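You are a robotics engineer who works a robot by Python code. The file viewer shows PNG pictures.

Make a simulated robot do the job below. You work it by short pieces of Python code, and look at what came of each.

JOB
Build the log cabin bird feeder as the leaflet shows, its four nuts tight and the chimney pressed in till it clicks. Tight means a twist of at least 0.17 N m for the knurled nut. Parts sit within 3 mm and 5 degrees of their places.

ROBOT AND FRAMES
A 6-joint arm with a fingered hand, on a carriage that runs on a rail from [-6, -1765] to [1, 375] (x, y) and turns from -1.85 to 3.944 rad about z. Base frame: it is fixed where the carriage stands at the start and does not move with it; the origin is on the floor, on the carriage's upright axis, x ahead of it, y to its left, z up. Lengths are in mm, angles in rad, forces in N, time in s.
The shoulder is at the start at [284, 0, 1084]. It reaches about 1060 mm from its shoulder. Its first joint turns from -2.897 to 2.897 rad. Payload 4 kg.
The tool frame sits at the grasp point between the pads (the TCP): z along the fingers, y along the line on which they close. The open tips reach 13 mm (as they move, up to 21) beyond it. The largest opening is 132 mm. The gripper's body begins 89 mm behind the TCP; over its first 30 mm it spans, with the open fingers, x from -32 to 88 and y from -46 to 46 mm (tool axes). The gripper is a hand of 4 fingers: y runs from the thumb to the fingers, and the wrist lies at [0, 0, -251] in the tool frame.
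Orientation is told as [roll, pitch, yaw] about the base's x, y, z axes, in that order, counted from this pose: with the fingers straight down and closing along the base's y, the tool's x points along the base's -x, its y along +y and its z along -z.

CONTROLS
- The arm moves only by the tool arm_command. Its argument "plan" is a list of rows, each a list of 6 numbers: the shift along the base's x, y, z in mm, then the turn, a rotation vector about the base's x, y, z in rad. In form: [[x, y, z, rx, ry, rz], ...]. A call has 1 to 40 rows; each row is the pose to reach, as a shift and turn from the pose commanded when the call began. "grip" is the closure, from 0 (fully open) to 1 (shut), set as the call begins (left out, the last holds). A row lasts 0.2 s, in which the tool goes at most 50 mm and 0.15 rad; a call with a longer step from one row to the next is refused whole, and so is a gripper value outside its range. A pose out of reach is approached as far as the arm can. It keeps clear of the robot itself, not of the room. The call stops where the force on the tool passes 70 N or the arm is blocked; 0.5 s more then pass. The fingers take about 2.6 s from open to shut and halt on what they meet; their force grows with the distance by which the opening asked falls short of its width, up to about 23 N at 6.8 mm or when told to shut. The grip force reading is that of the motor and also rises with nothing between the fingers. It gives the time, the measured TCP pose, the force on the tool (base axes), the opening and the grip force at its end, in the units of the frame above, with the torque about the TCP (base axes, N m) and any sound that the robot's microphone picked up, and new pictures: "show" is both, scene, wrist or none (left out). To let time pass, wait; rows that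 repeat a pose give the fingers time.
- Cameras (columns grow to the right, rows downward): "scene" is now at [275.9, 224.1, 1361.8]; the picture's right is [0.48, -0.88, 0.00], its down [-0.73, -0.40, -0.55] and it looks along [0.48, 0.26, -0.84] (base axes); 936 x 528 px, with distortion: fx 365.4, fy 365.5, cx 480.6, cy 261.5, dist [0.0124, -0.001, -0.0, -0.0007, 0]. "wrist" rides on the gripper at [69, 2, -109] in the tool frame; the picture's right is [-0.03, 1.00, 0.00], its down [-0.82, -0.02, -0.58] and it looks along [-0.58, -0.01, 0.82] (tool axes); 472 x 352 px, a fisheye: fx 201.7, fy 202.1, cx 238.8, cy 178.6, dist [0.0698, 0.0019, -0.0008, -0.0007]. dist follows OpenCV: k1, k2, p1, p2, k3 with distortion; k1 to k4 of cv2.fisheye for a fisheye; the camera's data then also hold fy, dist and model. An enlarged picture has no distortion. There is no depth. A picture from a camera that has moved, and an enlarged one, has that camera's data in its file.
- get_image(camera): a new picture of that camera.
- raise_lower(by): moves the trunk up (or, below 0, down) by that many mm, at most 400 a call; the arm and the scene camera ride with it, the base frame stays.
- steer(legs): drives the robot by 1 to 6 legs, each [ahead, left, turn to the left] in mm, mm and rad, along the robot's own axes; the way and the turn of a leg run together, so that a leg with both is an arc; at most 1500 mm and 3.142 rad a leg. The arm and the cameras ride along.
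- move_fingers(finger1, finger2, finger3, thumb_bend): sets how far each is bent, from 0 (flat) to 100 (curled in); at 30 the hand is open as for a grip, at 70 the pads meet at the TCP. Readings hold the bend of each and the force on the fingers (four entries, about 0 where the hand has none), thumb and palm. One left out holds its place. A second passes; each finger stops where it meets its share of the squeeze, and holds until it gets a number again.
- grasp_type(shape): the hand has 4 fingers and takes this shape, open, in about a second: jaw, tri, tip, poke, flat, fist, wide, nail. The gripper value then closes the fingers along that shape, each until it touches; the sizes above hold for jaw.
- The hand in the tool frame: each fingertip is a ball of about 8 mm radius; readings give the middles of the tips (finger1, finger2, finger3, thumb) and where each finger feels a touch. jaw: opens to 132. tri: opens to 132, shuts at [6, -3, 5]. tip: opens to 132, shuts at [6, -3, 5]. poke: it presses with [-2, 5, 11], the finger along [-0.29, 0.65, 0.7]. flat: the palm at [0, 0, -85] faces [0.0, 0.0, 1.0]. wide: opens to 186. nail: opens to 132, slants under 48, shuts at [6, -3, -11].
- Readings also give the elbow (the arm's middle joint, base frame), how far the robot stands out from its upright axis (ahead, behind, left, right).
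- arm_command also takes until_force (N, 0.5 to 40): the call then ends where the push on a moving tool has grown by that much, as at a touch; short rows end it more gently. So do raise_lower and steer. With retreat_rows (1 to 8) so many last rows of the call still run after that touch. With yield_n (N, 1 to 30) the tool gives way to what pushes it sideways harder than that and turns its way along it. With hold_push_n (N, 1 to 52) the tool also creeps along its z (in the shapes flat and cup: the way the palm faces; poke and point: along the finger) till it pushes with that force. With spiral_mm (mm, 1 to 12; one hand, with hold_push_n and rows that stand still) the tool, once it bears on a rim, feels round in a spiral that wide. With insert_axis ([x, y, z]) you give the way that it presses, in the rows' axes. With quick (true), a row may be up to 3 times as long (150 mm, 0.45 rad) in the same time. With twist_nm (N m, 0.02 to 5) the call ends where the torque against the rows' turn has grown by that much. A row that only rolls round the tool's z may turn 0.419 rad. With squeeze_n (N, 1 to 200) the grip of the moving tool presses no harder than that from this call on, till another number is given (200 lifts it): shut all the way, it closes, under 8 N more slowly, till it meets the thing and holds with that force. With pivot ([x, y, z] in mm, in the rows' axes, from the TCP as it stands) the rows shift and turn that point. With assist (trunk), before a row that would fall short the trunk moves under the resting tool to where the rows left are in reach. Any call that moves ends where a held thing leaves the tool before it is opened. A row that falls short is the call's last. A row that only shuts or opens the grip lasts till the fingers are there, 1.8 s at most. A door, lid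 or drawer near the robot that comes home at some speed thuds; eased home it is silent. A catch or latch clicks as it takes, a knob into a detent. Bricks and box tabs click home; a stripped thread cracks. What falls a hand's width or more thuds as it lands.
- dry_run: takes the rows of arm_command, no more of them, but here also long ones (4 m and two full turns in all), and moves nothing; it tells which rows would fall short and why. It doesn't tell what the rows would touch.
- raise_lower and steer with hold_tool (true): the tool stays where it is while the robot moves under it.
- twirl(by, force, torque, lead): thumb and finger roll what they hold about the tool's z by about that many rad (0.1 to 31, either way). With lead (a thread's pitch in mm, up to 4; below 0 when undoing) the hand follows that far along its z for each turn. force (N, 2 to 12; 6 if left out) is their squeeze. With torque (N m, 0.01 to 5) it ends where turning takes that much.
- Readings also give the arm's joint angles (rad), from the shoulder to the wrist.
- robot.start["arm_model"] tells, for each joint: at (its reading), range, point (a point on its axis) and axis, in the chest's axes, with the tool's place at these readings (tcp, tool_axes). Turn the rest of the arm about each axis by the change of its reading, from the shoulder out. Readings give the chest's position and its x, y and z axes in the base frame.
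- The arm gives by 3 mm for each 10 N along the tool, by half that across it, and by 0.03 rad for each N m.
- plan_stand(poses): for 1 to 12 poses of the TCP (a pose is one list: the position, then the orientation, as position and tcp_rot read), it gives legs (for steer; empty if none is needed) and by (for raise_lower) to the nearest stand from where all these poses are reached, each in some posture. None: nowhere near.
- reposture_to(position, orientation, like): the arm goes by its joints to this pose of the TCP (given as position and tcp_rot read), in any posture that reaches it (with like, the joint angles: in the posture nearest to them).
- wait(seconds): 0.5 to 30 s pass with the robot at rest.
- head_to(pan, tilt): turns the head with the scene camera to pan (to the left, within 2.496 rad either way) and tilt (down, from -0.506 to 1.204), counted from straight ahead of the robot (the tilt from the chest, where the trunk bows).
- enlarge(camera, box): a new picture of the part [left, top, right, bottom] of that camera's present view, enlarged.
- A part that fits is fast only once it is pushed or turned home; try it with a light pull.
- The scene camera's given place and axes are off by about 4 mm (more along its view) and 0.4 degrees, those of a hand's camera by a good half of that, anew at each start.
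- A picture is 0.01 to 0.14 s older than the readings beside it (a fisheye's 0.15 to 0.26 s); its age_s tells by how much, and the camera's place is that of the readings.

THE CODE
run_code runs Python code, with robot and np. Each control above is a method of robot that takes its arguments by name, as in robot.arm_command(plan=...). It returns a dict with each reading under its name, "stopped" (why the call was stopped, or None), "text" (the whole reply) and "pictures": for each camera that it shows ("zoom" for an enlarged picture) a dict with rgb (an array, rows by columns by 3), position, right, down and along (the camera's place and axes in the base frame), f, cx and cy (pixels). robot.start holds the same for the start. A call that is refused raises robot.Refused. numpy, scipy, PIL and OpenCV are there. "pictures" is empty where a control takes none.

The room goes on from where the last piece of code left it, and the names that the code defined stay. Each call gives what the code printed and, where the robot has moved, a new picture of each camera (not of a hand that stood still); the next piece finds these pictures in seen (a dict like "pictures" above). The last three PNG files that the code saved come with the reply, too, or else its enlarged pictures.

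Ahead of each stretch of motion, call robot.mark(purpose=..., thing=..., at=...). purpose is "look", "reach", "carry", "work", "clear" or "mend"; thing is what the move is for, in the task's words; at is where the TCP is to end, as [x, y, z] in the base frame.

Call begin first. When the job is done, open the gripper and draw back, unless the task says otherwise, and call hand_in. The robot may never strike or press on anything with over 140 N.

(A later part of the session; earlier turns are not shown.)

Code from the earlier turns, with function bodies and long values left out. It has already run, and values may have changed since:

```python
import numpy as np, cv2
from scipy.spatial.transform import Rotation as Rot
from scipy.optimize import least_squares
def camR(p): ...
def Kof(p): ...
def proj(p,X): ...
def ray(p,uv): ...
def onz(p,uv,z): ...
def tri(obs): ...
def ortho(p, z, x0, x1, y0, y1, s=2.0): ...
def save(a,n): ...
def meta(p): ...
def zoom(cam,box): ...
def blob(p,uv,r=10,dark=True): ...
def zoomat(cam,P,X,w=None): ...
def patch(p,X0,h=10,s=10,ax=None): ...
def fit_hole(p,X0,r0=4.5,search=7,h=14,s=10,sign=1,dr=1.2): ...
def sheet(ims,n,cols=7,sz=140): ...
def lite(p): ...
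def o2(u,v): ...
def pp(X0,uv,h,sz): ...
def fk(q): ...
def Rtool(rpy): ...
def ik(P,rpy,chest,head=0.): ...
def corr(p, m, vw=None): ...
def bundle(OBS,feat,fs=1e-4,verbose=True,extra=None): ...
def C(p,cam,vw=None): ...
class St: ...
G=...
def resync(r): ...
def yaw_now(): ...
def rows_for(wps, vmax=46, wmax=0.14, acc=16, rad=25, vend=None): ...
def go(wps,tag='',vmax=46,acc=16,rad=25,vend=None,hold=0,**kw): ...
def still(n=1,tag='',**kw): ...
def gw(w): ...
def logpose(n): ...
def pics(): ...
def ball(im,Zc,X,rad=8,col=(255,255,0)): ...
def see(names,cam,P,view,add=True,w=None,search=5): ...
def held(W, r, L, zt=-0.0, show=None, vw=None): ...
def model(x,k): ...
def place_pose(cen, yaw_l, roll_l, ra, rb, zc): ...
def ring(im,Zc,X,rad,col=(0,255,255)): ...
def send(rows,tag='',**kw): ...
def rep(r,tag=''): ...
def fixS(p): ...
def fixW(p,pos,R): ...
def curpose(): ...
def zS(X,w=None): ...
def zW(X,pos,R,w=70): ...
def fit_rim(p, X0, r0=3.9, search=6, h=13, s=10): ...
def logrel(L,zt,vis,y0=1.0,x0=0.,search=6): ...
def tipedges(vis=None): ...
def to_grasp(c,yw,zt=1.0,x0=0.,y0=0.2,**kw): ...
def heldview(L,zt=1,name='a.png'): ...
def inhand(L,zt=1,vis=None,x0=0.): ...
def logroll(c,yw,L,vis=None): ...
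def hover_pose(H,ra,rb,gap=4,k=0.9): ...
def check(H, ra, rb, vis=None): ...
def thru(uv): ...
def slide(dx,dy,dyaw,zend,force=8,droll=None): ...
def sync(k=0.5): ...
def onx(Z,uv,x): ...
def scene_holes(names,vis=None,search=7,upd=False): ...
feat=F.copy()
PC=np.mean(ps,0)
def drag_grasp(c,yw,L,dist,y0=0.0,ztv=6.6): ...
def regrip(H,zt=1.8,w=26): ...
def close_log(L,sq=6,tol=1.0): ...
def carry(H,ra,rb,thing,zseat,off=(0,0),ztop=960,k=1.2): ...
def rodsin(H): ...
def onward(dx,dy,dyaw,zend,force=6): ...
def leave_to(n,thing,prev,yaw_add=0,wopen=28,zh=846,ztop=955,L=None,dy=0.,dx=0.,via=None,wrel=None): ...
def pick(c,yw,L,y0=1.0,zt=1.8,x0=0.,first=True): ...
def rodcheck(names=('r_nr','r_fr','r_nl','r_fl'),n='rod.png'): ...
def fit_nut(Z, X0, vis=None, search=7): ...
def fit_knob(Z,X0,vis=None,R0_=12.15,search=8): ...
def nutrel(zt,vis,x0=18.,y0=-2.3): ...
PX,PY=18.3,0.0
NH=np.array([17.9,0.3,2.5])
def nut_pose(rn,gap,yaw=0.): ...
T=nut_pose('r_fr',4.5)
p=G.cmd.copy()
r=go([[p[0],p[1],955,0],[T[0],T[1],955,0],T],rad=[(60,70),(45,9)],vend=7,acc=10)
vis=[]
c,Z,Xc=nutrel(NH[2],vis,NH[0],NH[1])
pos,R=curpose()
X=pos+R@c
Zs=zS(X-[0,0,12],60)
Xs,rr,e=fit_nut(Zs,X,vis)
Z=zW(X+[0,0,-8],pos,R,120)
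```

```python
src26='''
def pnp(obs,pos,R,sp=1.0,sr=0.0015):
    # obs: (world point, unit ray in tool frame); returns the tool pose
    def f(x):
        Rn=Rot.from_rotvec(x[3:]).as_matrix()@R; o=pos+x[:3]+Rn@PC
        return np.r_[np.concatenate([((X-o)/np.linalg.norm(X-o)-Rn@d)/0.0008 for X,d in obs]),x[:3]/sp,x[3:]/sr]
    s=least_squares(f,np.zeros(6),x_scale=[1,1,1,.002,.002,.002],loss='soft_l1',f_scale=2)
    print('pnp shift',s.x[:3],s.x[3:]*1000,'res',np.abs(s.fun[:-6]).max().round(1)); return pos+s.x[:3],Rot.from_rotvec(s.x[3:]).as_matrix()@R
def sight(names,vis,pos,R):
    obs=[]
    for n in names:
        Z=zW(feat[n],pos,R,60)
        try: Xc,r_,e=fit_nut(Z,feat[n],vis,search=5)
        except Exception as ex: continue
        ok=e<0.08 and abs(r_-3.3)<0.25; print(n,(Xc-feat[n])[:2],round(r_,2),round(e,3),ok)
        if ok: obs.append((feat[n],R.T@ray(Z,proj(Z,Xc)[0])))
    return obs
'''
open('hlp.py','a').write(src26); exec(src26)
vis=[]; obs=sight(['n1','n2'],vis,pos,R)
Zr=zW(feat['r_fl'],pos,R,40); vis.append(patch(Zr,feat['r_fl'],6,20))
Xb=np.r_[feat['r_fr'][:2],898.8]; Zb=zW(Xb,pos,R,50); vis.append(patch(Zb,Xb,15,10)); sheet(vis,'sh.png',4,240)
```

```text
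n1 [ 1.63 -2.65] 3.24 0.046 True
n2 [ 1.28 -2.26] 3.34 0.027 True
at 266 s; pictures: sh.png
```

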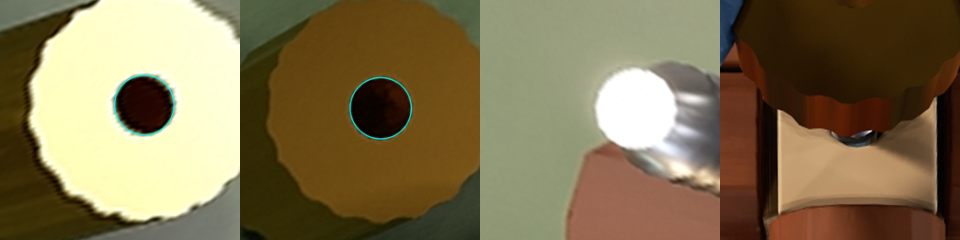

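```python
obs.append((feat['r_fl'],R.T@ray(Zr,proj(Zr,pp(feat['r_fl'],(636-480,109),6,240))[0])))
pt,Rt=pnp(obs,pos,R)
Zt=fixW(Z,pt,Rt); uvw=proj(fixW(Z,pos,R),X)[0]
Xn,res=tri([(Zt,uvw),(Zs,proj(Zs,Xs)[0])]); print(Xn,res,'need',(feat['r_fr']-Xn),'in tool',Rt.T@(Xn-pt), 'wrist only need',feat['r_fr']-(pt+Rt@c))
```

```text
pnp shift [-0.77  1.71 -0.18] [ 1.08  0.44 -1.25] res 0.3
[733.29 450.   934.77] [0.39 0.39] need [ -0.5   -0.43 -21.91] in tool [18.15  0.22  2.45] wrist only need [ -0.65  -0.8  -21.86]
at 266 s; pictures: none, as the robot has not moved
```

```python
r=send([[-0.4,-0.3,z,0,0,0] for z in (-2,-4,-5,-6,-7,-8,-9,-10,-11)],'down',until_force=2); print(r['finger forces'],r.get('touch'))
def nutlook(rn,w=60):
    pos,R=curpose(); X=pos+R@NH; Zs=zS(X-[0,0,10],w); vis=[]; Xs,rr,e=fit_nut(Zs,np.r_[feat[rn][:2],X[2]],vis)
    d=ray(Zs,proj(Zs,Xs)[0]); o=np.array(Zs['position']); Xa=o+d*(feat[rn][0]-o[0])/d[0]
    print('if on the axis: top z',Xa[2].round(2),'y off',(Xa[1]-feat[rn][1]).round(2),'fit',round(rr,2),round(e,3),' reading top',X-feat[rn]*[1,1,0])
    Z=zW(X+[0,0,-8],pos,R,110); save(np.hstack([cv2.resize(Zs['rgb'],(628,354)),cv2.resize(Z['rgb'],(354,354))]),'b.png'); return Xa
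Xa=nutlook('r_fr')
```

```text
down t 268.2 pos [751.7, 448.8, 925.6] err [ 1.4 -0.2  0.7] rot [-0.003, 0.0, 0.003] F [0.6, -0.3, 0.1] M [0.0, -0.01, 0.0] w 12.8 gf 7.9 
[6.1, 0.1, 0.1, 0.0, 6.2, 0.0] [[19.8, 13.2, 5.0], None, None, [16.7, -12.2, 5.1]]
if on the axis: top z 922.29 y off 0.47 fit 3.32 0.044  reading top [  1.01  -0.53 923.1 ]
at 268 s; pictures: scene, wrist, b.png
```

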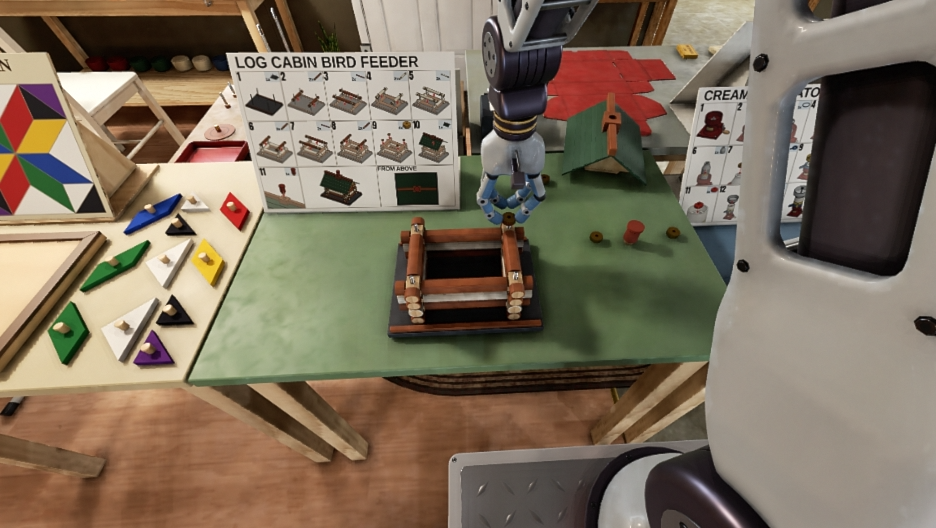

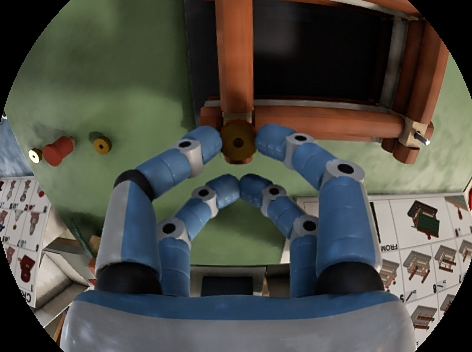

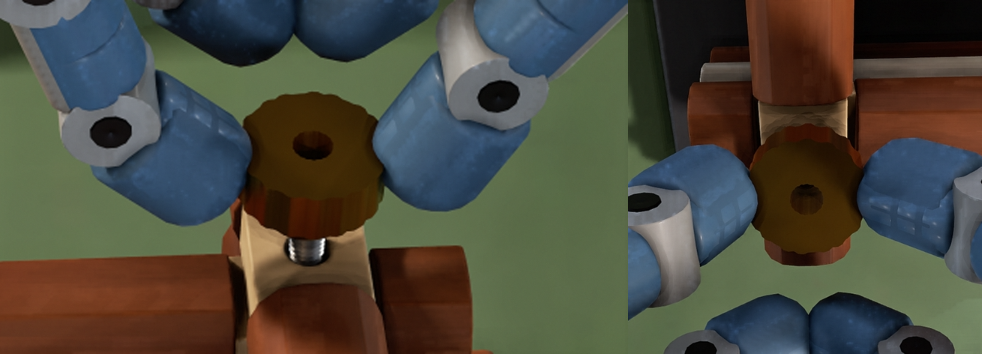

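```python
r=send([[0,-0.3,z,0,0,0] for z in (-1,-2,-3,-4,-5,-6,-7,-8)],'down',until_force=2); print(r['finger forces'],r.get('touch'))
Xa=nutlook('r_fr')
```

```text
down t 270.2 pos [751.2, 448.2, 919.6] err [ 0.9 -0.5  0. ] rot [-0.003, 0.0, 0.003] F [0.8, -0.5, -0.6] M [0.01, 0.02, -0.02] w 12.6 gf 7.9 STOP: stopped in row 7: the force on the tool changed by as much as was asked; the commanded pose now lies on the ro
[6.1, 0.0, 0.0, 0.0, 6.4, 0.1] [[19.3, 12.4, 5.0], None, None, [17.6, -12.1, 4.9]]
if on the axis: top z 917.25 y off 0.01 fit 3.33 0.032  reading top [  0.51  -1.13 917.1 ]
at 270 s; pictures: scene, wrist, b.png
```

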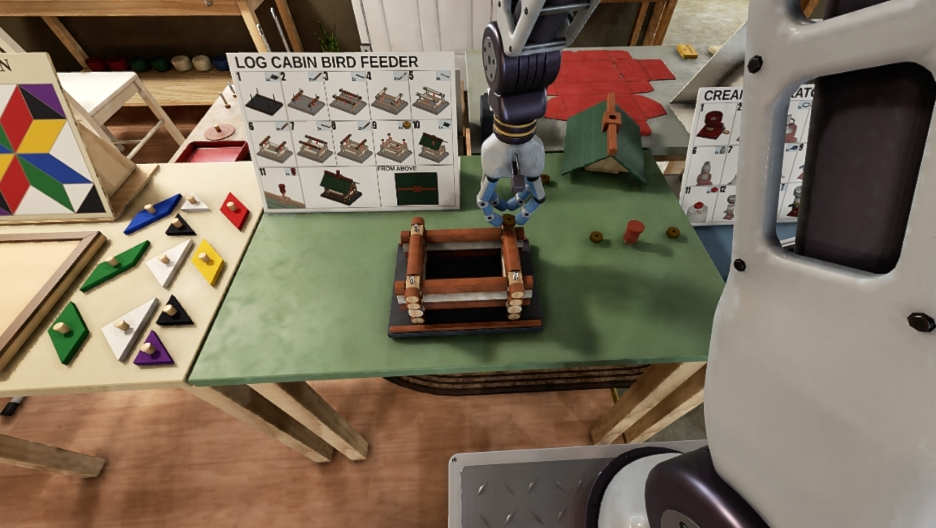

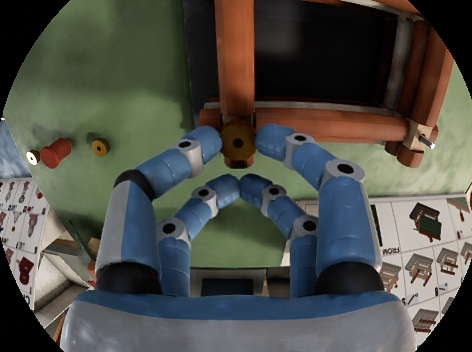

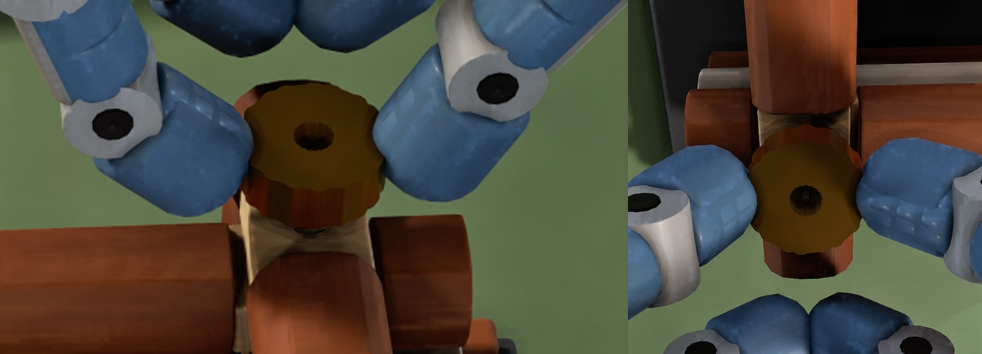

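```python
robot.mark(purpose='work',thing='screw down the far right nut (step 9)',at=[G.cmd[0],G.cmd[1],917])
r=robot.twirl(by=0.25,force=6,torque=0.25,lead=1.0); G.last=r; print(r['text'])
Xa=nutlook('r_fr'); rodcheck(('r_nr','r_nl','r_fl'))
```

```text
time: 275.8
position: [751.5, 448.3, 919.9]
tcp_rot: [0.003, 0.0, -0.245]
wrist_force: [-0.8, -1.1, 0.4]
mean force: [0.09, -1.46, 0.0]
moment: [-0.02, -0.02, 0.04]
grip_width: 23.8
grip_force: 0.0
shape: tip
bend: [64.0, 64.0, 64.0, 62.0]
finger forces: [0.0, 0.0, 0.1, 0.0, 1.3, 0.1]
fingertips: [[18.6, 17.8, 6.0], [-18.6, 17.2, 5.2], [-17.5, -18.1, 4.9], [18.4, -22.3, 4.6]]
touch: [-, -, -, [17.0, -14.7, 5.7]]
joint angles: [-0.239, 0.454, 0.0, 2.044, 0.005, 0.644, -1.091]
elbow: [498.2, 387.7, 1448.3]
trunk travel left (down, up): [-400.0, 228.0]
robot x, y, heading: [2.0, 333.6, -0.002]
stands out: [808.0, 300.0, 271.0, 2330.0]
chest position: [284.6, 335.2, 1085.2]
chest axes: [[1.0, -0.0018, 0.0], [0.0018, 1.0, 0.0], [0.0, 0.0, 1.0]]
head pan, tilt: [-0.051, 0.901]
fingers rolled: 0.244
strokes: 1
if on the axis: top z 917.21 y off 0.12 fit 3.32 0.031  reading top [  1.42   3.37 917.4 ]
at 276 s; pictures: scene, wrist, b.png, rod.png
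```

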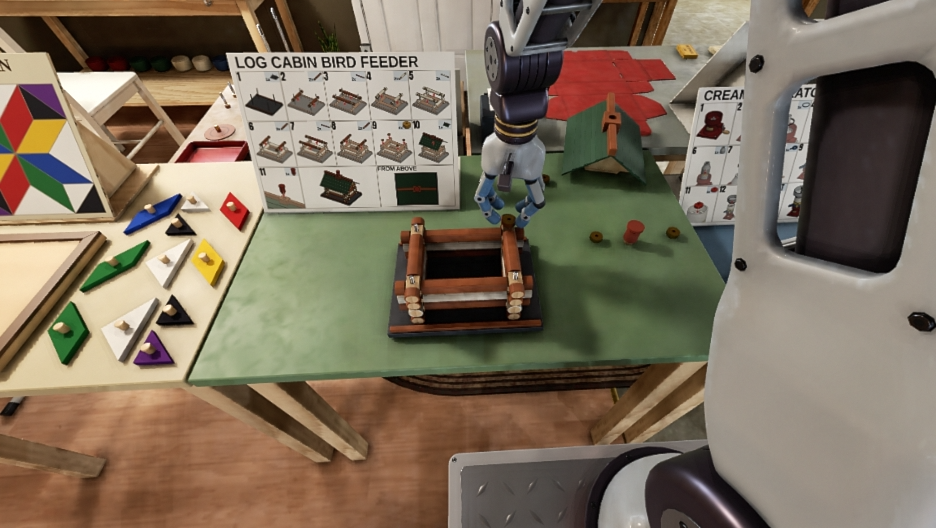

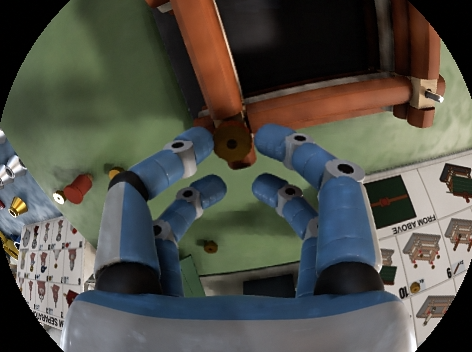

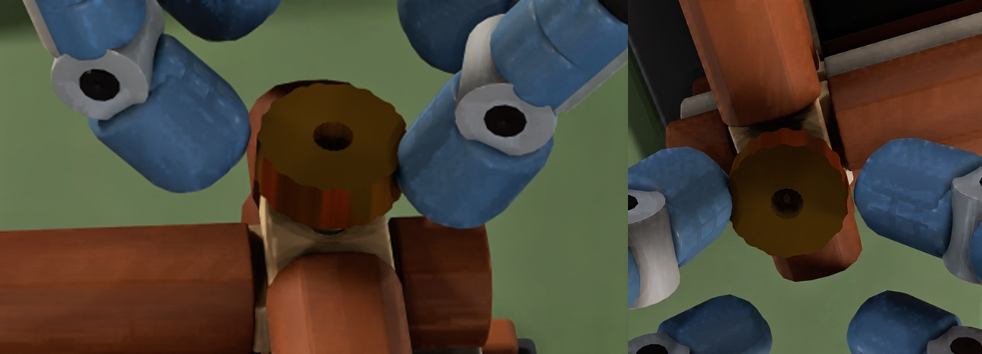

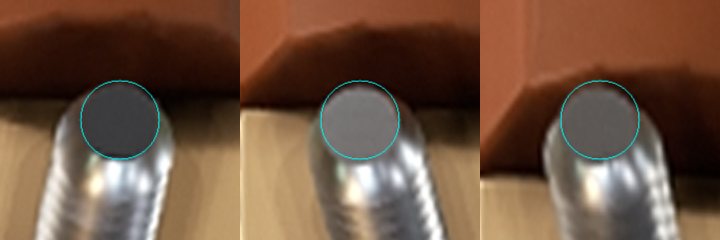

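```python
src27='''
PN=np.array([18.2,0.3,0.])
def tcp_at(ax,yaw,z): return np.r_[np.array(ax[:2])-(Rtool([0,0,yaw])@PN)[:2],z]
def arc(ax,y0,y1,z1,step,acc=None,tag='',tail=0,**kw):
    # turn the hand about the upright line through ax from yaw y0 to y1
    L=abs(y1-y0); acc=acc or step/2
    for n in range(1,41):
        k=np.arange(n); v=np.minimum(np.minimum(acc*(k+1),acc*(n-k)),step)
        if v.sum()>=L-1e-9: break
    t=np.cumsum(v)/v.sum(); e0=G.cmd-tcp_at(ax,y0,G.cmd[2]); z0=G.cmd[2]; c0=G.cmd.copy(); Rk=G.R
    rows=[[*(tcp_at(ax,y0+(y1-y0)*s,z0+(z1-z0)*s)+e0*max(0,1-3*s)-c0),0,0,(y1-y0)*s] for s in t]
    rows=[[float(round(v,5)) for v in r] for r in rows]; rows+=[rows[-1]]*tail
    r=robot.arm_command(plan=rows,**kw)
    if r['stopped']:
        yw=y0+np.angle(np.exp(1j*(r['tcp_rot'][2]-(y0+y1)/2)))+(y1-y0)/2; s=np.clip((yw-y0)/(y1-y0),0,1)
        G.cmd=tcp_at(ax,yw,z0+(z1-z0)*s)
    else: yw=y1; G.cmd=c0+rows[-1][:3]
    G.R=Rot.from_euler('z',yw); G.yaw=yw
    rep(r,tag); return r
def axial(r):
    F=np.array(r.get('mean force',r['wrist_force'])); Mo=np.array(r['moment']); d=-(Rtool(r['tcp_rot'])@PN)/1000
    return Mo[2]+np.cross(d,F)[2]
def fingers(tag='',**kw):
    r=robot.move_fingers(**kw); G.last=r; print(tag,'t',r['time'],'bend',r['bend'],'ff',r['finger forces'],'touch',r.get('touch'),'F',r['wrist_force'],r['stopped'] or ''); return r
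'''
open('hlp.py','a').write(src27); exec(src27)
G.R=Rot.from_euler('z',-0.248); G.yaw=-0.248
r=fingers('open',finger1=60,thumb_bend=58,finger2=100,finger3=100); print(r['fingertips'])
vis=[]; c,Z,Xc=nutrel(2.5,vis,17.5,-4); pos,R=curpose()
AX=G.cmd+R@c; print('axis in commanded frame',AX,AX-feat['r_fr'])
Xa=nutlook('r_fr',110)
```

```text
open t 277.1 bend [60.0, 72.0, 72.0, 57.0] ff [0.0, 0.0, 0.1, 0.0, 0.0, 0.1] touch None F [-0.3, 0.4, -0.2] 
[[17.5, 25.2, 6.0], [-18.7, 5.7, 0.9], [-18.1, -6.3, 0.0], [18.3, -30.7, 6.2]]
nut in tool [11.02  0.2   2.51] q 8.31
axis in commanded frame [739.64 451.54 917.09] [6.85 1.97 4.23]
if on the axis: top z 917.28 y off -0.0 fit 3.32 0.027  reading top [  1.52   3.77 917.6 ]
at 277 s; pictures: scene, wrist, b.png
```

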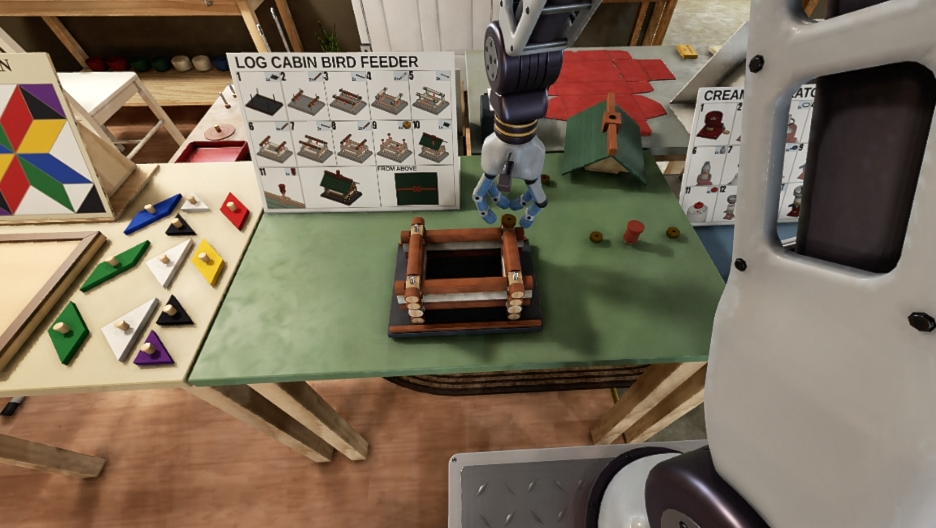

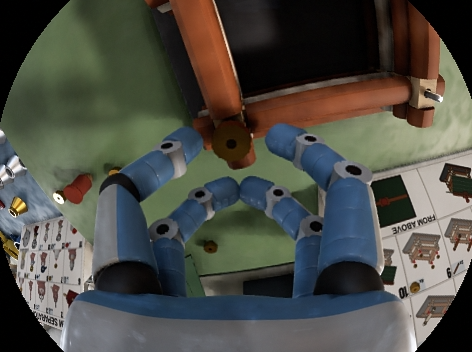

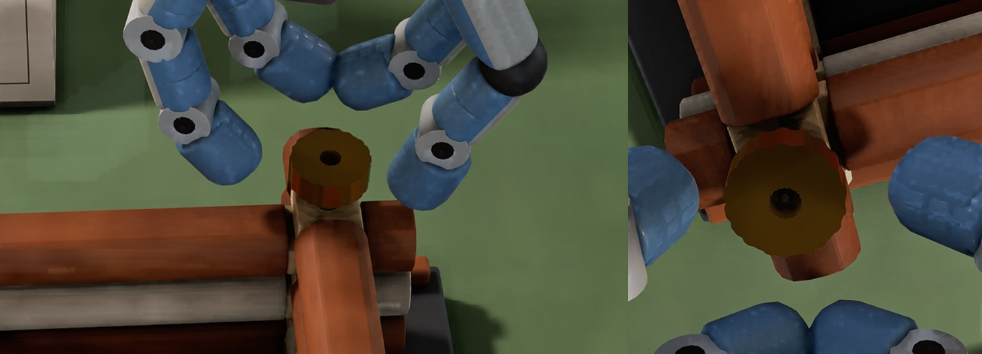

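```python
src28='''
def nuthole(zt,vis,x0=18.,y0=0.3):
    pos,R=curpose(); X=pos+R@[x0,y0,zt]; Z=zW(X,pos,R,70); Xc,r_,e=fit_nut(Z,X,vis,search=4); c=R.T@(Xc-pos)
    print('nut hole in tool',c,round(r_,2),round(e,3)); return c,(e<0.12 and abs(r_-3.3)<0.3)
'''
open('hlp.py','a').write(src28); exec(src28)
vis=[]; c,ok=nuthole(2.5,vis,17.5,-4); sheet(vis,'sh.png',1,220)
AX=G.cmd+Rtool([0,0,G.yaw])@c; print(AX-feat['r_fr'])
```

```text
nut hole in tool [17.17 -3.82  2.5 ] 3.32 0.05
[-0.08 -0.39  4.24]
at 277 s; pictures: sh.png
```

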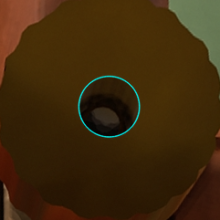

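```python
AX=AX[:2].copy(); ZT=G.cmd[2]
r=arc(AX,G.yaw,1.15,ZT,0.3,tag='back',quick=True)
r=fingers('pinch',finger1=72,thumb_bend=72)
r=arc(AX,1.15,-1.15,ZT-0.37,0.15,acc=0.075,tag='turn',twist_nm=0.1); print('axial',round(axial(r),3),r['finger forces'],r.get('touch'))
Xa=nutlook('r_fr',80)
```

```text
back t 278.8 pos [741.6, 465.0, 919.7] err [ 1.2 -0.7  0.1] rot [0.003, 0.002, 1.151] F [-0.9, -1.1, 0.5] M [0.01, 0.02, -0.02] w 39.6 gf 0.0 
pinch t 280.0 bend [63.0, 72.0, 72.0, 66.0] ff [2.3, 0.1, 0.1, 0.0, 4.2, 0.0] touch [[17.8, 12.2, 6.6], None, None, [19.5, -11.3, 6.9]] F [1.7, -1.0, -0.1] 
turn t 283.9 pos [741.5, 432.5, 919.8] err [1.6 0.1 0.6] rot [0.002, 0.001, -1.156] F [-2.3, -1.1, -0.3] M [0.01, 0.01, 0.08] w 20.5 gf 3.9 
axial 0.034 [2.6, 0.0, 0.0, 0.0, 4.9, 0.1] [[17.7, 11.4, 6.6], None, None, [18.7, -10.9, 6.9]]
if on the axis: top z 916.94 y off -0.0 fit 3.33 0.029  reading top [  1.78  -0.56 917.32]
at 284 s; pictures: scene, wrist, b.png
```

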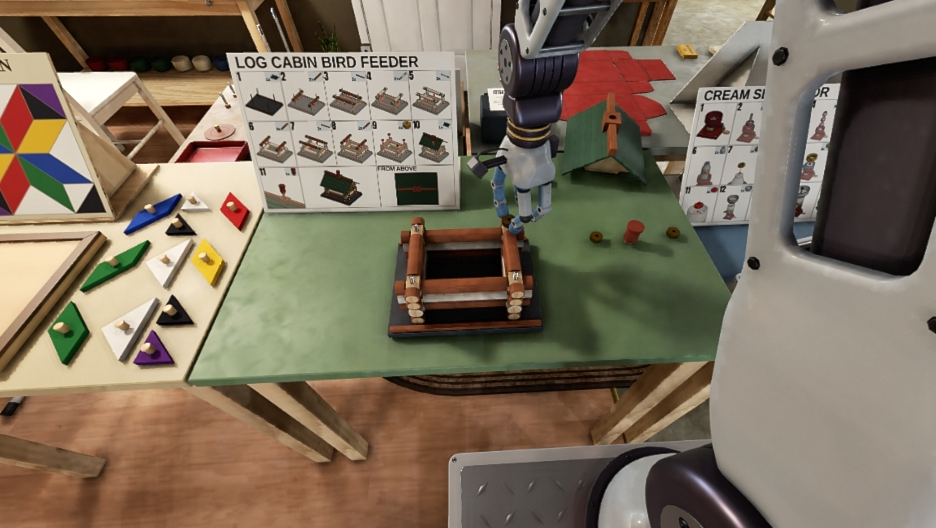

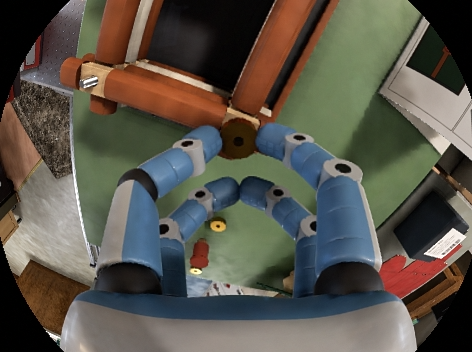

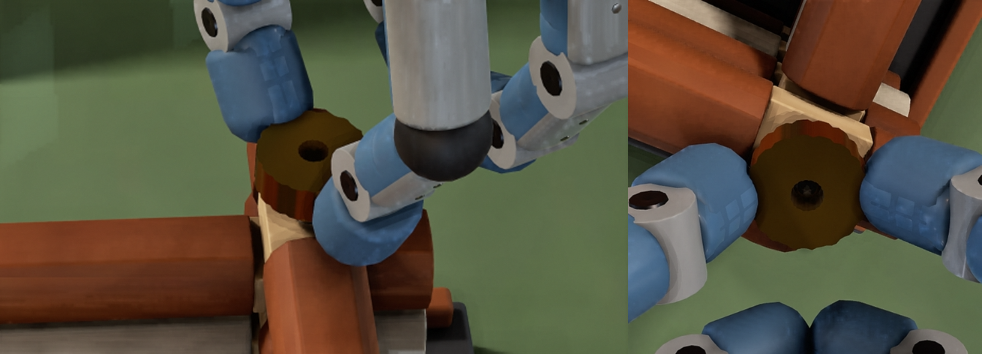

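```python
src29='''
def nutz(rn,z0):
    X=np.r_[feat[rn][:2],z0]; Zs=zS(X,60)
    try: Xs,rr,e=fit_nut(Zs,X,None,search=3)
    except Exception: return None
    d=ray(Zs,proj(Zs,Xs)[0]); o=np.array(Zs['position']); t=((X-o)[:2]@d[:2])/(d[:2]@d[:2]); Xa=o+d*t
    ok=e<0.08 and abs(rr-3.32)<0.2; print('   nut top',Xa[2].round(2),'off',np.linalg.norm((Xa-X)[:2]).round(2),'ok' if ok else 'bad fit'); return Xa[2] if ok else None
def rundown(rn,AX,z,n,ya=1.15,yb=-1.15,zseat=914.5,zmin=918.4):
    for i in range(n):
        fingers('open',finger1=59,thumb_bend=59)
        arc(AX,G.yaw,ya,G.cmd[2],0.42,acc=0.21,tag='back',quick=True)
        fingers('pinch',finger1=72,thumb_bend=72)
        fast=z-zseat>0.75; y0=G.yaw
        r=arc(AX,ya,yb,max(G.cmd[2]-0.2,zmin),0.3 if fast else 0.15,acc=0.15 if fast else 0.075,tag='turn',twist_nm=0.1,**({'quick':True} if fast else {}))
        zp=z-(y0-G.yaw)/(2*np.pi); zn=nutz(rn,zp); print('   axial',round(axial(r),3),'expected',round(zp,2))
        if r['stopped']: return zn or zp,True
        if zn is not None and zn-zp>0.17: return zn,True
        z=zn or zp
    return z,False
'''
open('hlp.py','a').write(src29); exec(src29)
z,done=rundown('r_fr',AX+[-0.6,0],916.94,5); print(z,done)
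```

```text
open t 284.9 bend [59.0, 72.0, 72.0, 59.0] ff [0.0, 0.1, 0.1, 0.1, 0.0, 0.0] touch None F [-0.4, -0.1, 0.2] 
back t 286.8 pos [740.4, 464.7, 920.0] err [ 0.6 -1.   0.8] rot [-0.002, 0.004, 1.151] F [0.0, -0.1, -0.3] M [0.0, -0.01, 0.01] w 36.3 gf 0.2 
pinch t 287.8 bend [63.0, 72.0, 72.0, 66.0] ff [1.1, 0.0, 0.1, 0.1, 4.0, 0.1] touch [[16.9, 11.2, 6.3], None, None, [18.6, -10.2, 7.6]] F [2.5, -0.9, 0.9] 
turn t 290.0 pos [738.0, 431.6, 919.7] err [-1.3 -0.8  0.7] rot [0.0, 0.001, -1.153] F [-2.1, -2.3, 1.5] M [-0.01, 0.07, 0.07] w 20.9 gf 2.4 
   nut top 916.56 off 0.02 ok
   axial 0.018 expected 916.57
open t 291.1 bend [59.0, 72.0, 72.0, 59.0] ff [0.1, 0.1, 0.1, 0.0, 0.0, 0.1] touch None F [0.2, 0.7, 0.4] 
back t 293.0 pos [739.9, 465.8, 920.3] err [0.1 0.1 1.3] rot [-0.001, 0.004, 1.153] F [-0.6, -0.6, 0.7] M [0.03, 0.01, 0.02] w 37.3 gf 0.1 
pinch t 294.1 bend [63.0, 72.0, 72.0, 66.0] ff [1.3, 0.1, 0.0, 0.1, 4.7, 0.0] touch [[17.5, 12.8, 5.5], None, None, [20.2, -12.1, 6.8]] F [2.4, -1.3, 0.8] 
turn t 296.4 pos [739.2, 432.4, 918.3] err [-0.1 -0.  -0.5] rot [-0.004, 0.0, -1.152] F [-0.8, -1.1, 0.4] M [0.02, 0.0, 0.04] w 21.7 gf 2.9 
   nut top 916.12 off 0.07 ok
   axial 0.019 expected 916.2
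open t 297.4 bend [59.0, 72.0, 72.0, 59.0] ff [0.0, 0.0, 0.0, 0.1, 0.0, 0.0] touch None F [0.4, -0.6, -0.2] 
back t 299.4 pos [739.9, 466.1, 918.5] err [ 0.1  0.4 -0.3] rot [-0.003, 0.001, 1.152] F [0.3, 0.1, -0.3] M [0.02, 0.01, 0.01] w 37.3 gf 0.0 
pinch t 300.7 bend [63.0, 72.0, 72.0, 66.0] ff [1.7, 0.1, 0.0, 0.1, 4.3, 0.0] touch [[18.5, 11.9, 5.8], None, None, [19.9, -14.0, 7.5]] F [2.2, -1.0, 1.7] 
turn t 302.9 pos [738.5, 432.8, 918.9] err [-0.8  0.4  0.3] rot [-0.002, -0.002, -1.151] F [-0.1, 0.3, 0.5] M [-0.01, -0.01, 0.03] w 22.2 gf 3.3 
   nut top 915.8 off 0.03 ok
   axial 0.03 expected 915.75
open t 303.9 bend [59.0, 72.0, 72.0, 59.0] ff [0.1, 0.0, 0.0, 0.1, 0.1, 0.0] touch None F [-0.1, -0.2, -0.4] 
back t 305.8 pos [739.9, 465.3, 918.9] err [ 0.1 -0.4  0.3] rot [-0.002, 0.0, 1.155] F [0.3, -1.1, 0.1] M [-0.02, 0.02, 0.02] w 37.7 gf 0.1 
pinch t 306.7 bend [63.0, 72.0, 72.0, 66.0] ff [1.3, 0.2, 0.0, 0.1, 4.7, 0.0] touch [[17.5, 13.7, 5.4], None, None, [18.9, -12.5, 7.2]] F [3.2, -1.9, 0.7] 
turn t 309.0 pos [740.0, 432.2, 919.0] err [ 0.7 -0.2  0.6] rot [-0.004, 0.0, -1.152] F [-2.8, -1.7, -0.6] M [0.03, 0.01, 0.06] w 20.5 gf 3.1 
   nut top 915.48 off 0.05 ok
   axial 0.001 expected 915.43
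open t 310.1 bend [59.0, 72.0, 72.0, 59.0] ff [0.1, 0.0, 0.1, 0.1, 0.0, 0.1] touch None F [-0.6, 0.1, 0.2] 
back t 312.1 pos [741.6, 466.8, 919.1] err [1.8 1.1 0.7] rot [-0.003, 0.001, 1.153] F [-0.1, -0.4, -0.1] M [-0.01, -0.01, 0.0] w 37.6 gf 0.1 
pinch t 313.3 bend [63.0, 72.0, 72.0, 67.0] ff [1.4, 0.1, 0.0, 0.1, 4.1, 0.0] touch [[18.2, 13.7, 6.0], None, None, [17.9, -9.4, 7.0]] F [1.8, -1.4, 0.6] 
turn t 315.5 pos [739.9, 431.9, 919.4] err [ 0.6 -0.5  1. ] rot [-0.001, -0.001, -1.151] F [0.0, -3.5, 1.3] M [-0.03, 0.02, 0.07] w 20.5 gf 3.9 
   nut top 915.05 off 0.11 ok
   axial 0.045 expected 915.11
915.0462967240471 False
at 316 s; pictures: scene, wrist, 847_zoom.png, 852_zoom.png, 857_zoom.png
```

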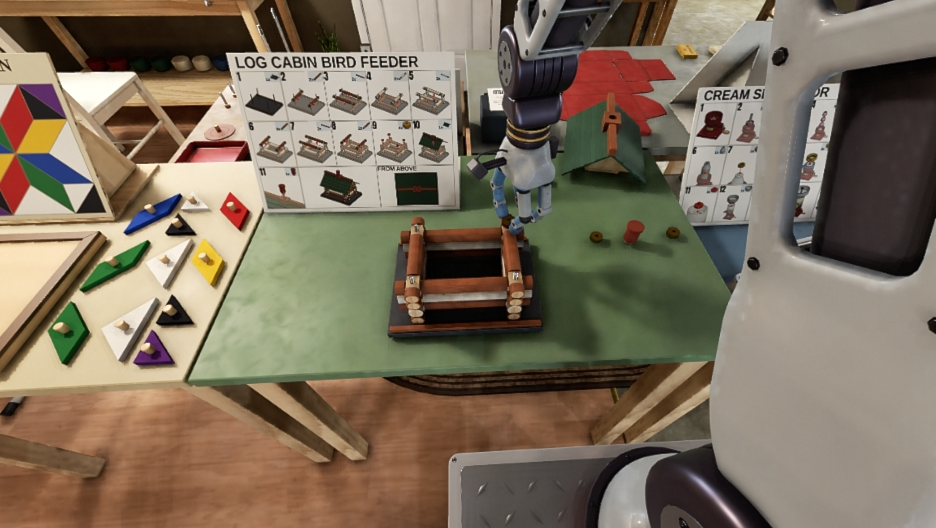

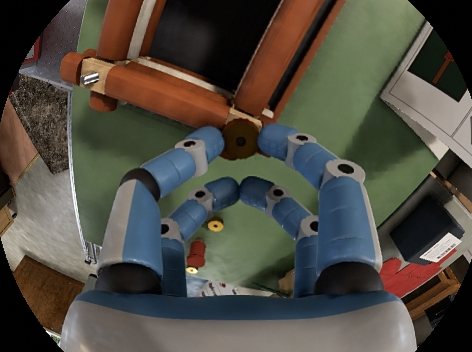

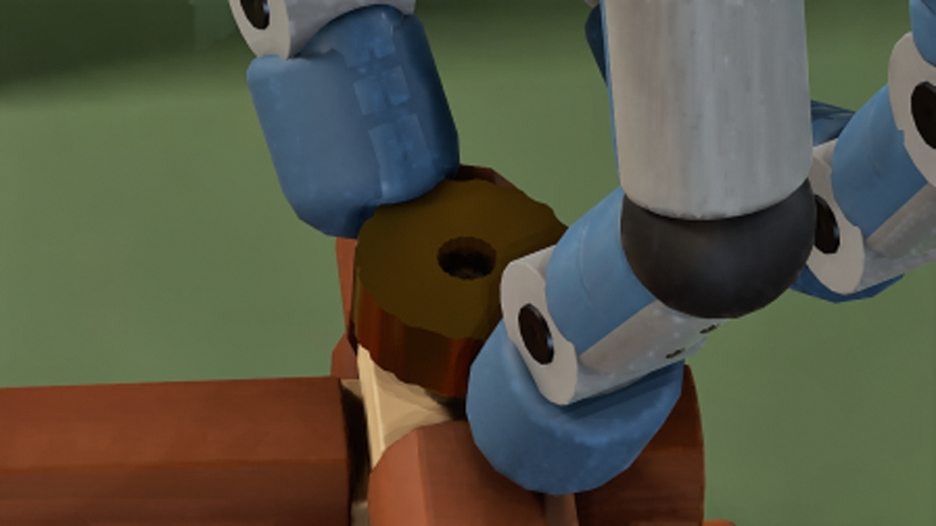

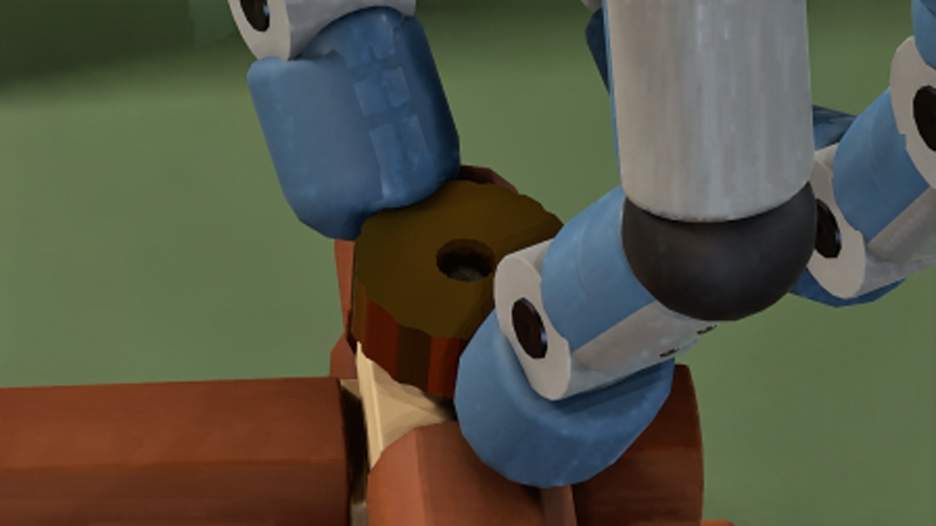

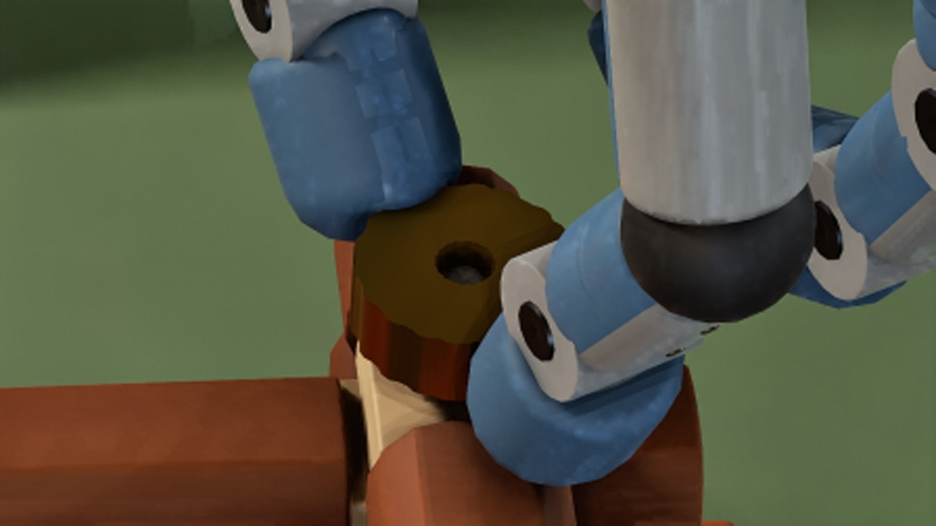

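```python
src30='''
def firm(AX,zt=917.2,ya=1.05,wopen=None):
    if wopen: still(1,'open',grip=gw(wopen))
    else: fingers('open',finger1=59,thumb_bend=59)
    arc(AX,G.yaw,ya,zt,0.42,acc=0.21,tag='back',quick=True)
    r=still(1,'grip',grip=1.0,squeeze_n=23)
    if min(r['finger forces'][0],r['finger forces'][4])<14: r=still(3,'grip')
    print('  ',r['finger forces'],r.get('touch'),'axial',round(axial(r),3)); return r
def torque(n=3):
    a=[]
    for i in range(n):
        r=robot.wait(seconds=0.5); a.append(axial(r)); G.last=r
    print('   held torque',np.round(a,3),'F',r.get('mean force'),r['finger forces'],r['tcp_rot']); return np.mean(a)
'''
open('hlp.py','a').write(src30); exec(src30)
AX=AX+[-0.6,0]
r=firm(AX)
r=arc(AX,1.05,-1.05,G.cmd[2]-0.2,0.1,acc=0.05,tag='turn',twist_nm=0.22); print('axial',round(axial(r),3),r['finger forces'],r.get('touch'),G.yaw)
z=nutz('r_fr',914.8); Xa=nutlook('r_fr',80)
```

```text
open t 316.6 bend [59.0, 72.0, 72.0, 59.0] ff [0.0, 0.0, 0.0, 0.0, 0.0, 0.0] touch None F [0.2, 0.5, -0.3] 
back t 318.4 pos [742.4, 464.9, 917.5] err [1.  0.1 0.3] rot [-0.001, 0.0, 1.055] F [0.3, -0.4, 0.7] M [-0.02, -0.02, -0.02] w 37.6 gf 0.0 
grip t 319.7 pos [743.2, 464.5, 917.8] err [ 1.8 -0.3  0.6] rot [-0.001, -0.003, 1.052] F [-0.15, -0.06, 0.04] M [0.04, -0.02, 0.03] w 14.0 gf 22.7 
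   [19.3, 0.1, 0.0, 0.0, 19.7, 0.0] [[16.9, 11.8, 4.0], None, None, [19.2, -12.3, 4.5]] axial 0.032
turn t 324.5 pos [742.2, 433.0, 917.9] err [ 1.3 -0.2  0.9] rot [0.003, -0.004, -1.057] F [3.0, -1.5, 0.8] M [-0.06, -0.04, -0.03] w 13.9 gf 22.8 
axial 0.005 [21.1, 0.1, 0.0, 0.1, 19.5, 0.1] [[18.6, 11.9, 3.9], None, None, [18.5, -12.6, 3.6]] -1.05
   nut top 914.73 off 0.03 ok
if on the axis: top z 914.82 y off 0.0 fit 3.31 0.042  reading top [  0.89  -0.84 915.33]
at 325 s; pictures: scene, wrist, b.png
```

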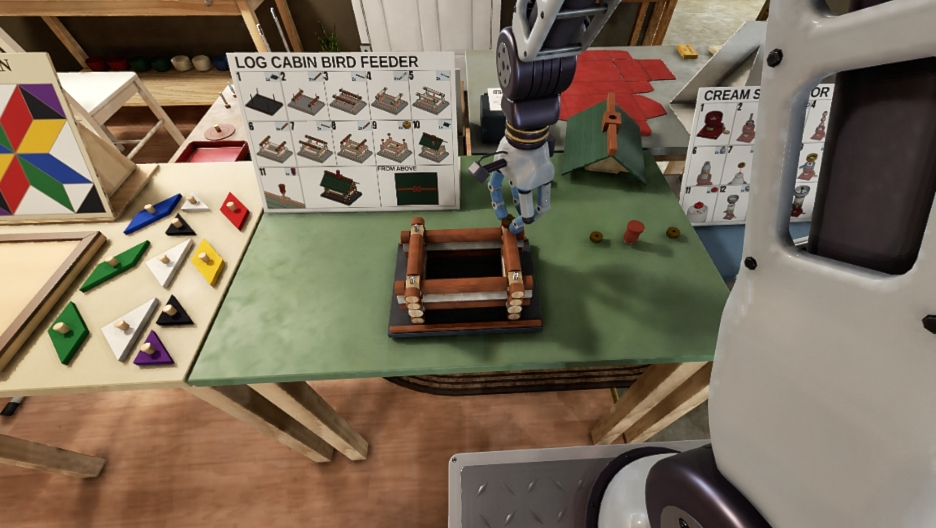

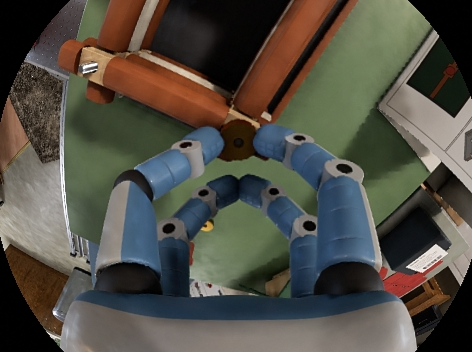

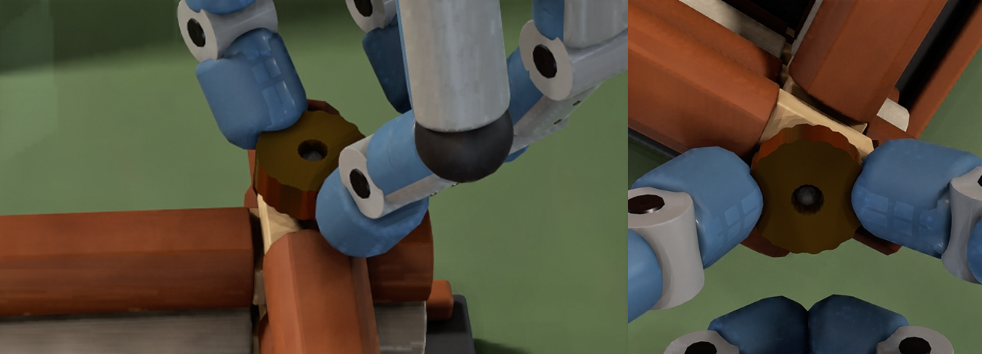

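```python
r=firm(AX,zt=916.2,ya=0.98,wopen=34)
r=arc(AX,0.98,-0.98,G.cmd[2]-0.2,0.1,acc=0.05,tag='turn',twist_nm=0.22); print('axial',round(axial(r),3),r['finger forces'],r.get('touch'),G.yaw)
z=nutz('r_fr',914.5); Xa=nutlook('r_fr',80)
```

```text
open t 326.1 pos [741.3, 432.8, 917.7] err [ 0.4 -0.4  0.7] rot [0.0, -0.002, -1.053] F [0.68, -0.1, -0.77] M [-0.03, 0.01, 0.0] w 34.8 gf 0.1 
back t 327.7 pos [743.2, 465.3, 915.9] err [ 0.7  1.2 -0.3] rot [0.001, -0.001, 0.982] F [0.6, -0.3, -0.5] M [-0.02, -0.01, 0.0] w 34.2 gf 0.1 
grip t 329.0 pos [743.5, 465.3, 916.2] err [1.  1.2 0. ] rot [0.0, -0.001, 0.977] F [-0.02, 0.32, 0.27] M [0.0, 0.03, -0.01] w 17.0 gf 0.1 
grip t 329.9 pos [743.5, 465.3, 915.6] err [ 1.   1.2 -0.6] rot [0.0, -0.001, 0.977] F [-0.21, 0.01, 0.06] M [0.04, -0.04, -0.05] w 15.3 gf 22.5 
   [18.8, 0.0, 0.0, 0.0, 18.6, 0.1] [[18.9, 11.7, 4.3], None, None, [18.0, -11.8, 4.3]] axial -0.047
turn t 334.7 pos [742.9, 434.8, 915.6] err [ 0.9  0.9 -0.4] rot [-0.004, -0.003, -0.984] F [3.4, 1.0, -0.3] M [-0.01, -0.03, -0.03] w 14.8 gf 23.4 
axial 0.032 [20.9, 0.1, 0.0, 0.0, 18.2, 0.1] [[19.3, 11.9, 3.8], None, None, [18.5, -11.5, 3.8]] -0.98
   nut top 914.41 off 0.01 ok
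if on the axis: top z 914.54 y off -0.03 fit 3.34 0.029  reading top [  0.45   0.29 913.05]
at 335 s; pictures: scene, wrist, b.png
```

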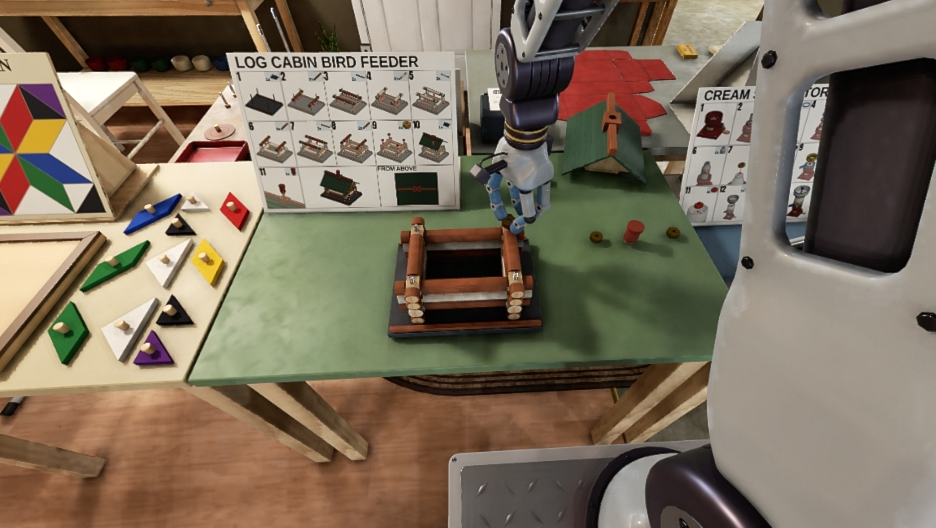

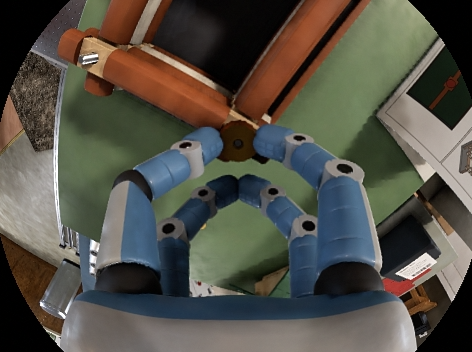

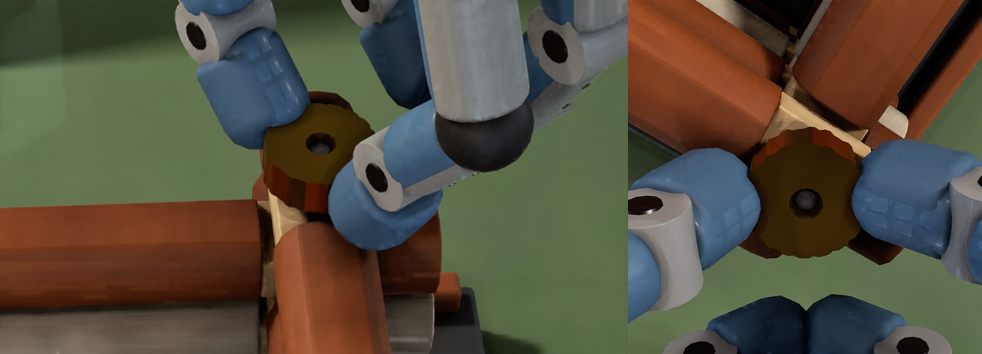

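```python
r=firm(AX,zt=916.0,ya=0.98,wopen=34)
r=arc(AX,0.98,-0.98,G.cmd[2]-0.2,0.1,acc=0.05,tag='turn',twist_nm=0.22); print('axial',round(axial(r),3),r['finger forces'],r.get('touch'),G.yaw,r['text'] if r['stopped'] else '')
z=nutz('r_fr',914.2); Xa=nutlook('r_fr',80)
```

```text
open t 336.3 pos [742.4, 433.9, 917.3] err [0.4 0.  1.3] rot [-0.007, -0.002, -0.98] F [1.06, 0.17, -0.74] M [-0.03, 0.01, 0.0] w 35.6 gf 0.0 
back t 337.9 pos [742.2, 463.5, 914.9] err [-0.3 -0.6 -1.1] rot [-0.003, 0.006, 0.98] F [-0.5, -0.5, -0.4] M [0.01, 0.0, 0.03] w 35.6 gf 0.1 
grip t 339.2 pos [742.6, 463.7, 916.6] err [ 0.1 -0.4  0.6] rot [0.002, 0.004, 0.974] F [-0.42, 1.01, 1.18] M [-0.01, 0.1, -0.09] w 16.7 gf 0.0 
grip t 340.0 pos [742.9, 464.6, 917.3] err [0.4 0.5 1.3] rot [-0.001, 0.006, 0.974] F [-1.2, 2.73, 1.54] M [0.04, 0.07, 0.01] w 14.9 gf 23.4 
   [21.6, 0.0, 0.0, 0.0, 19.1, 0.1] [[18.3, 11.5, 5.1], None, None, [19.0, -13.2, 3.9]] axial 0.056
turn t 344.7 pos [743.8, 435.2, 915.5] err [ 1.8  1.3 -0.3] rot [0.003, -0.001, -0.98] F [2.2, 1.1, -0.2] M [0.04, -0.04, 0.02] w 14.0 gf 22.7 
axial 0.064 [24.0, 0.1, 0.1, 0.0, 19.8, 0.0] [[17.0, 11.0, 6.1], None, None, [18.9, -12.7, 4.7]] -0.98 
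   nut top 914.05 off 0.02 ok
if on the axis: top z 914.16 y off 0.01 fit 3.33 0.025  reading top [  1.3    0.66 912.98]
at 345 s; pictures: scene, wrist, b.png
```

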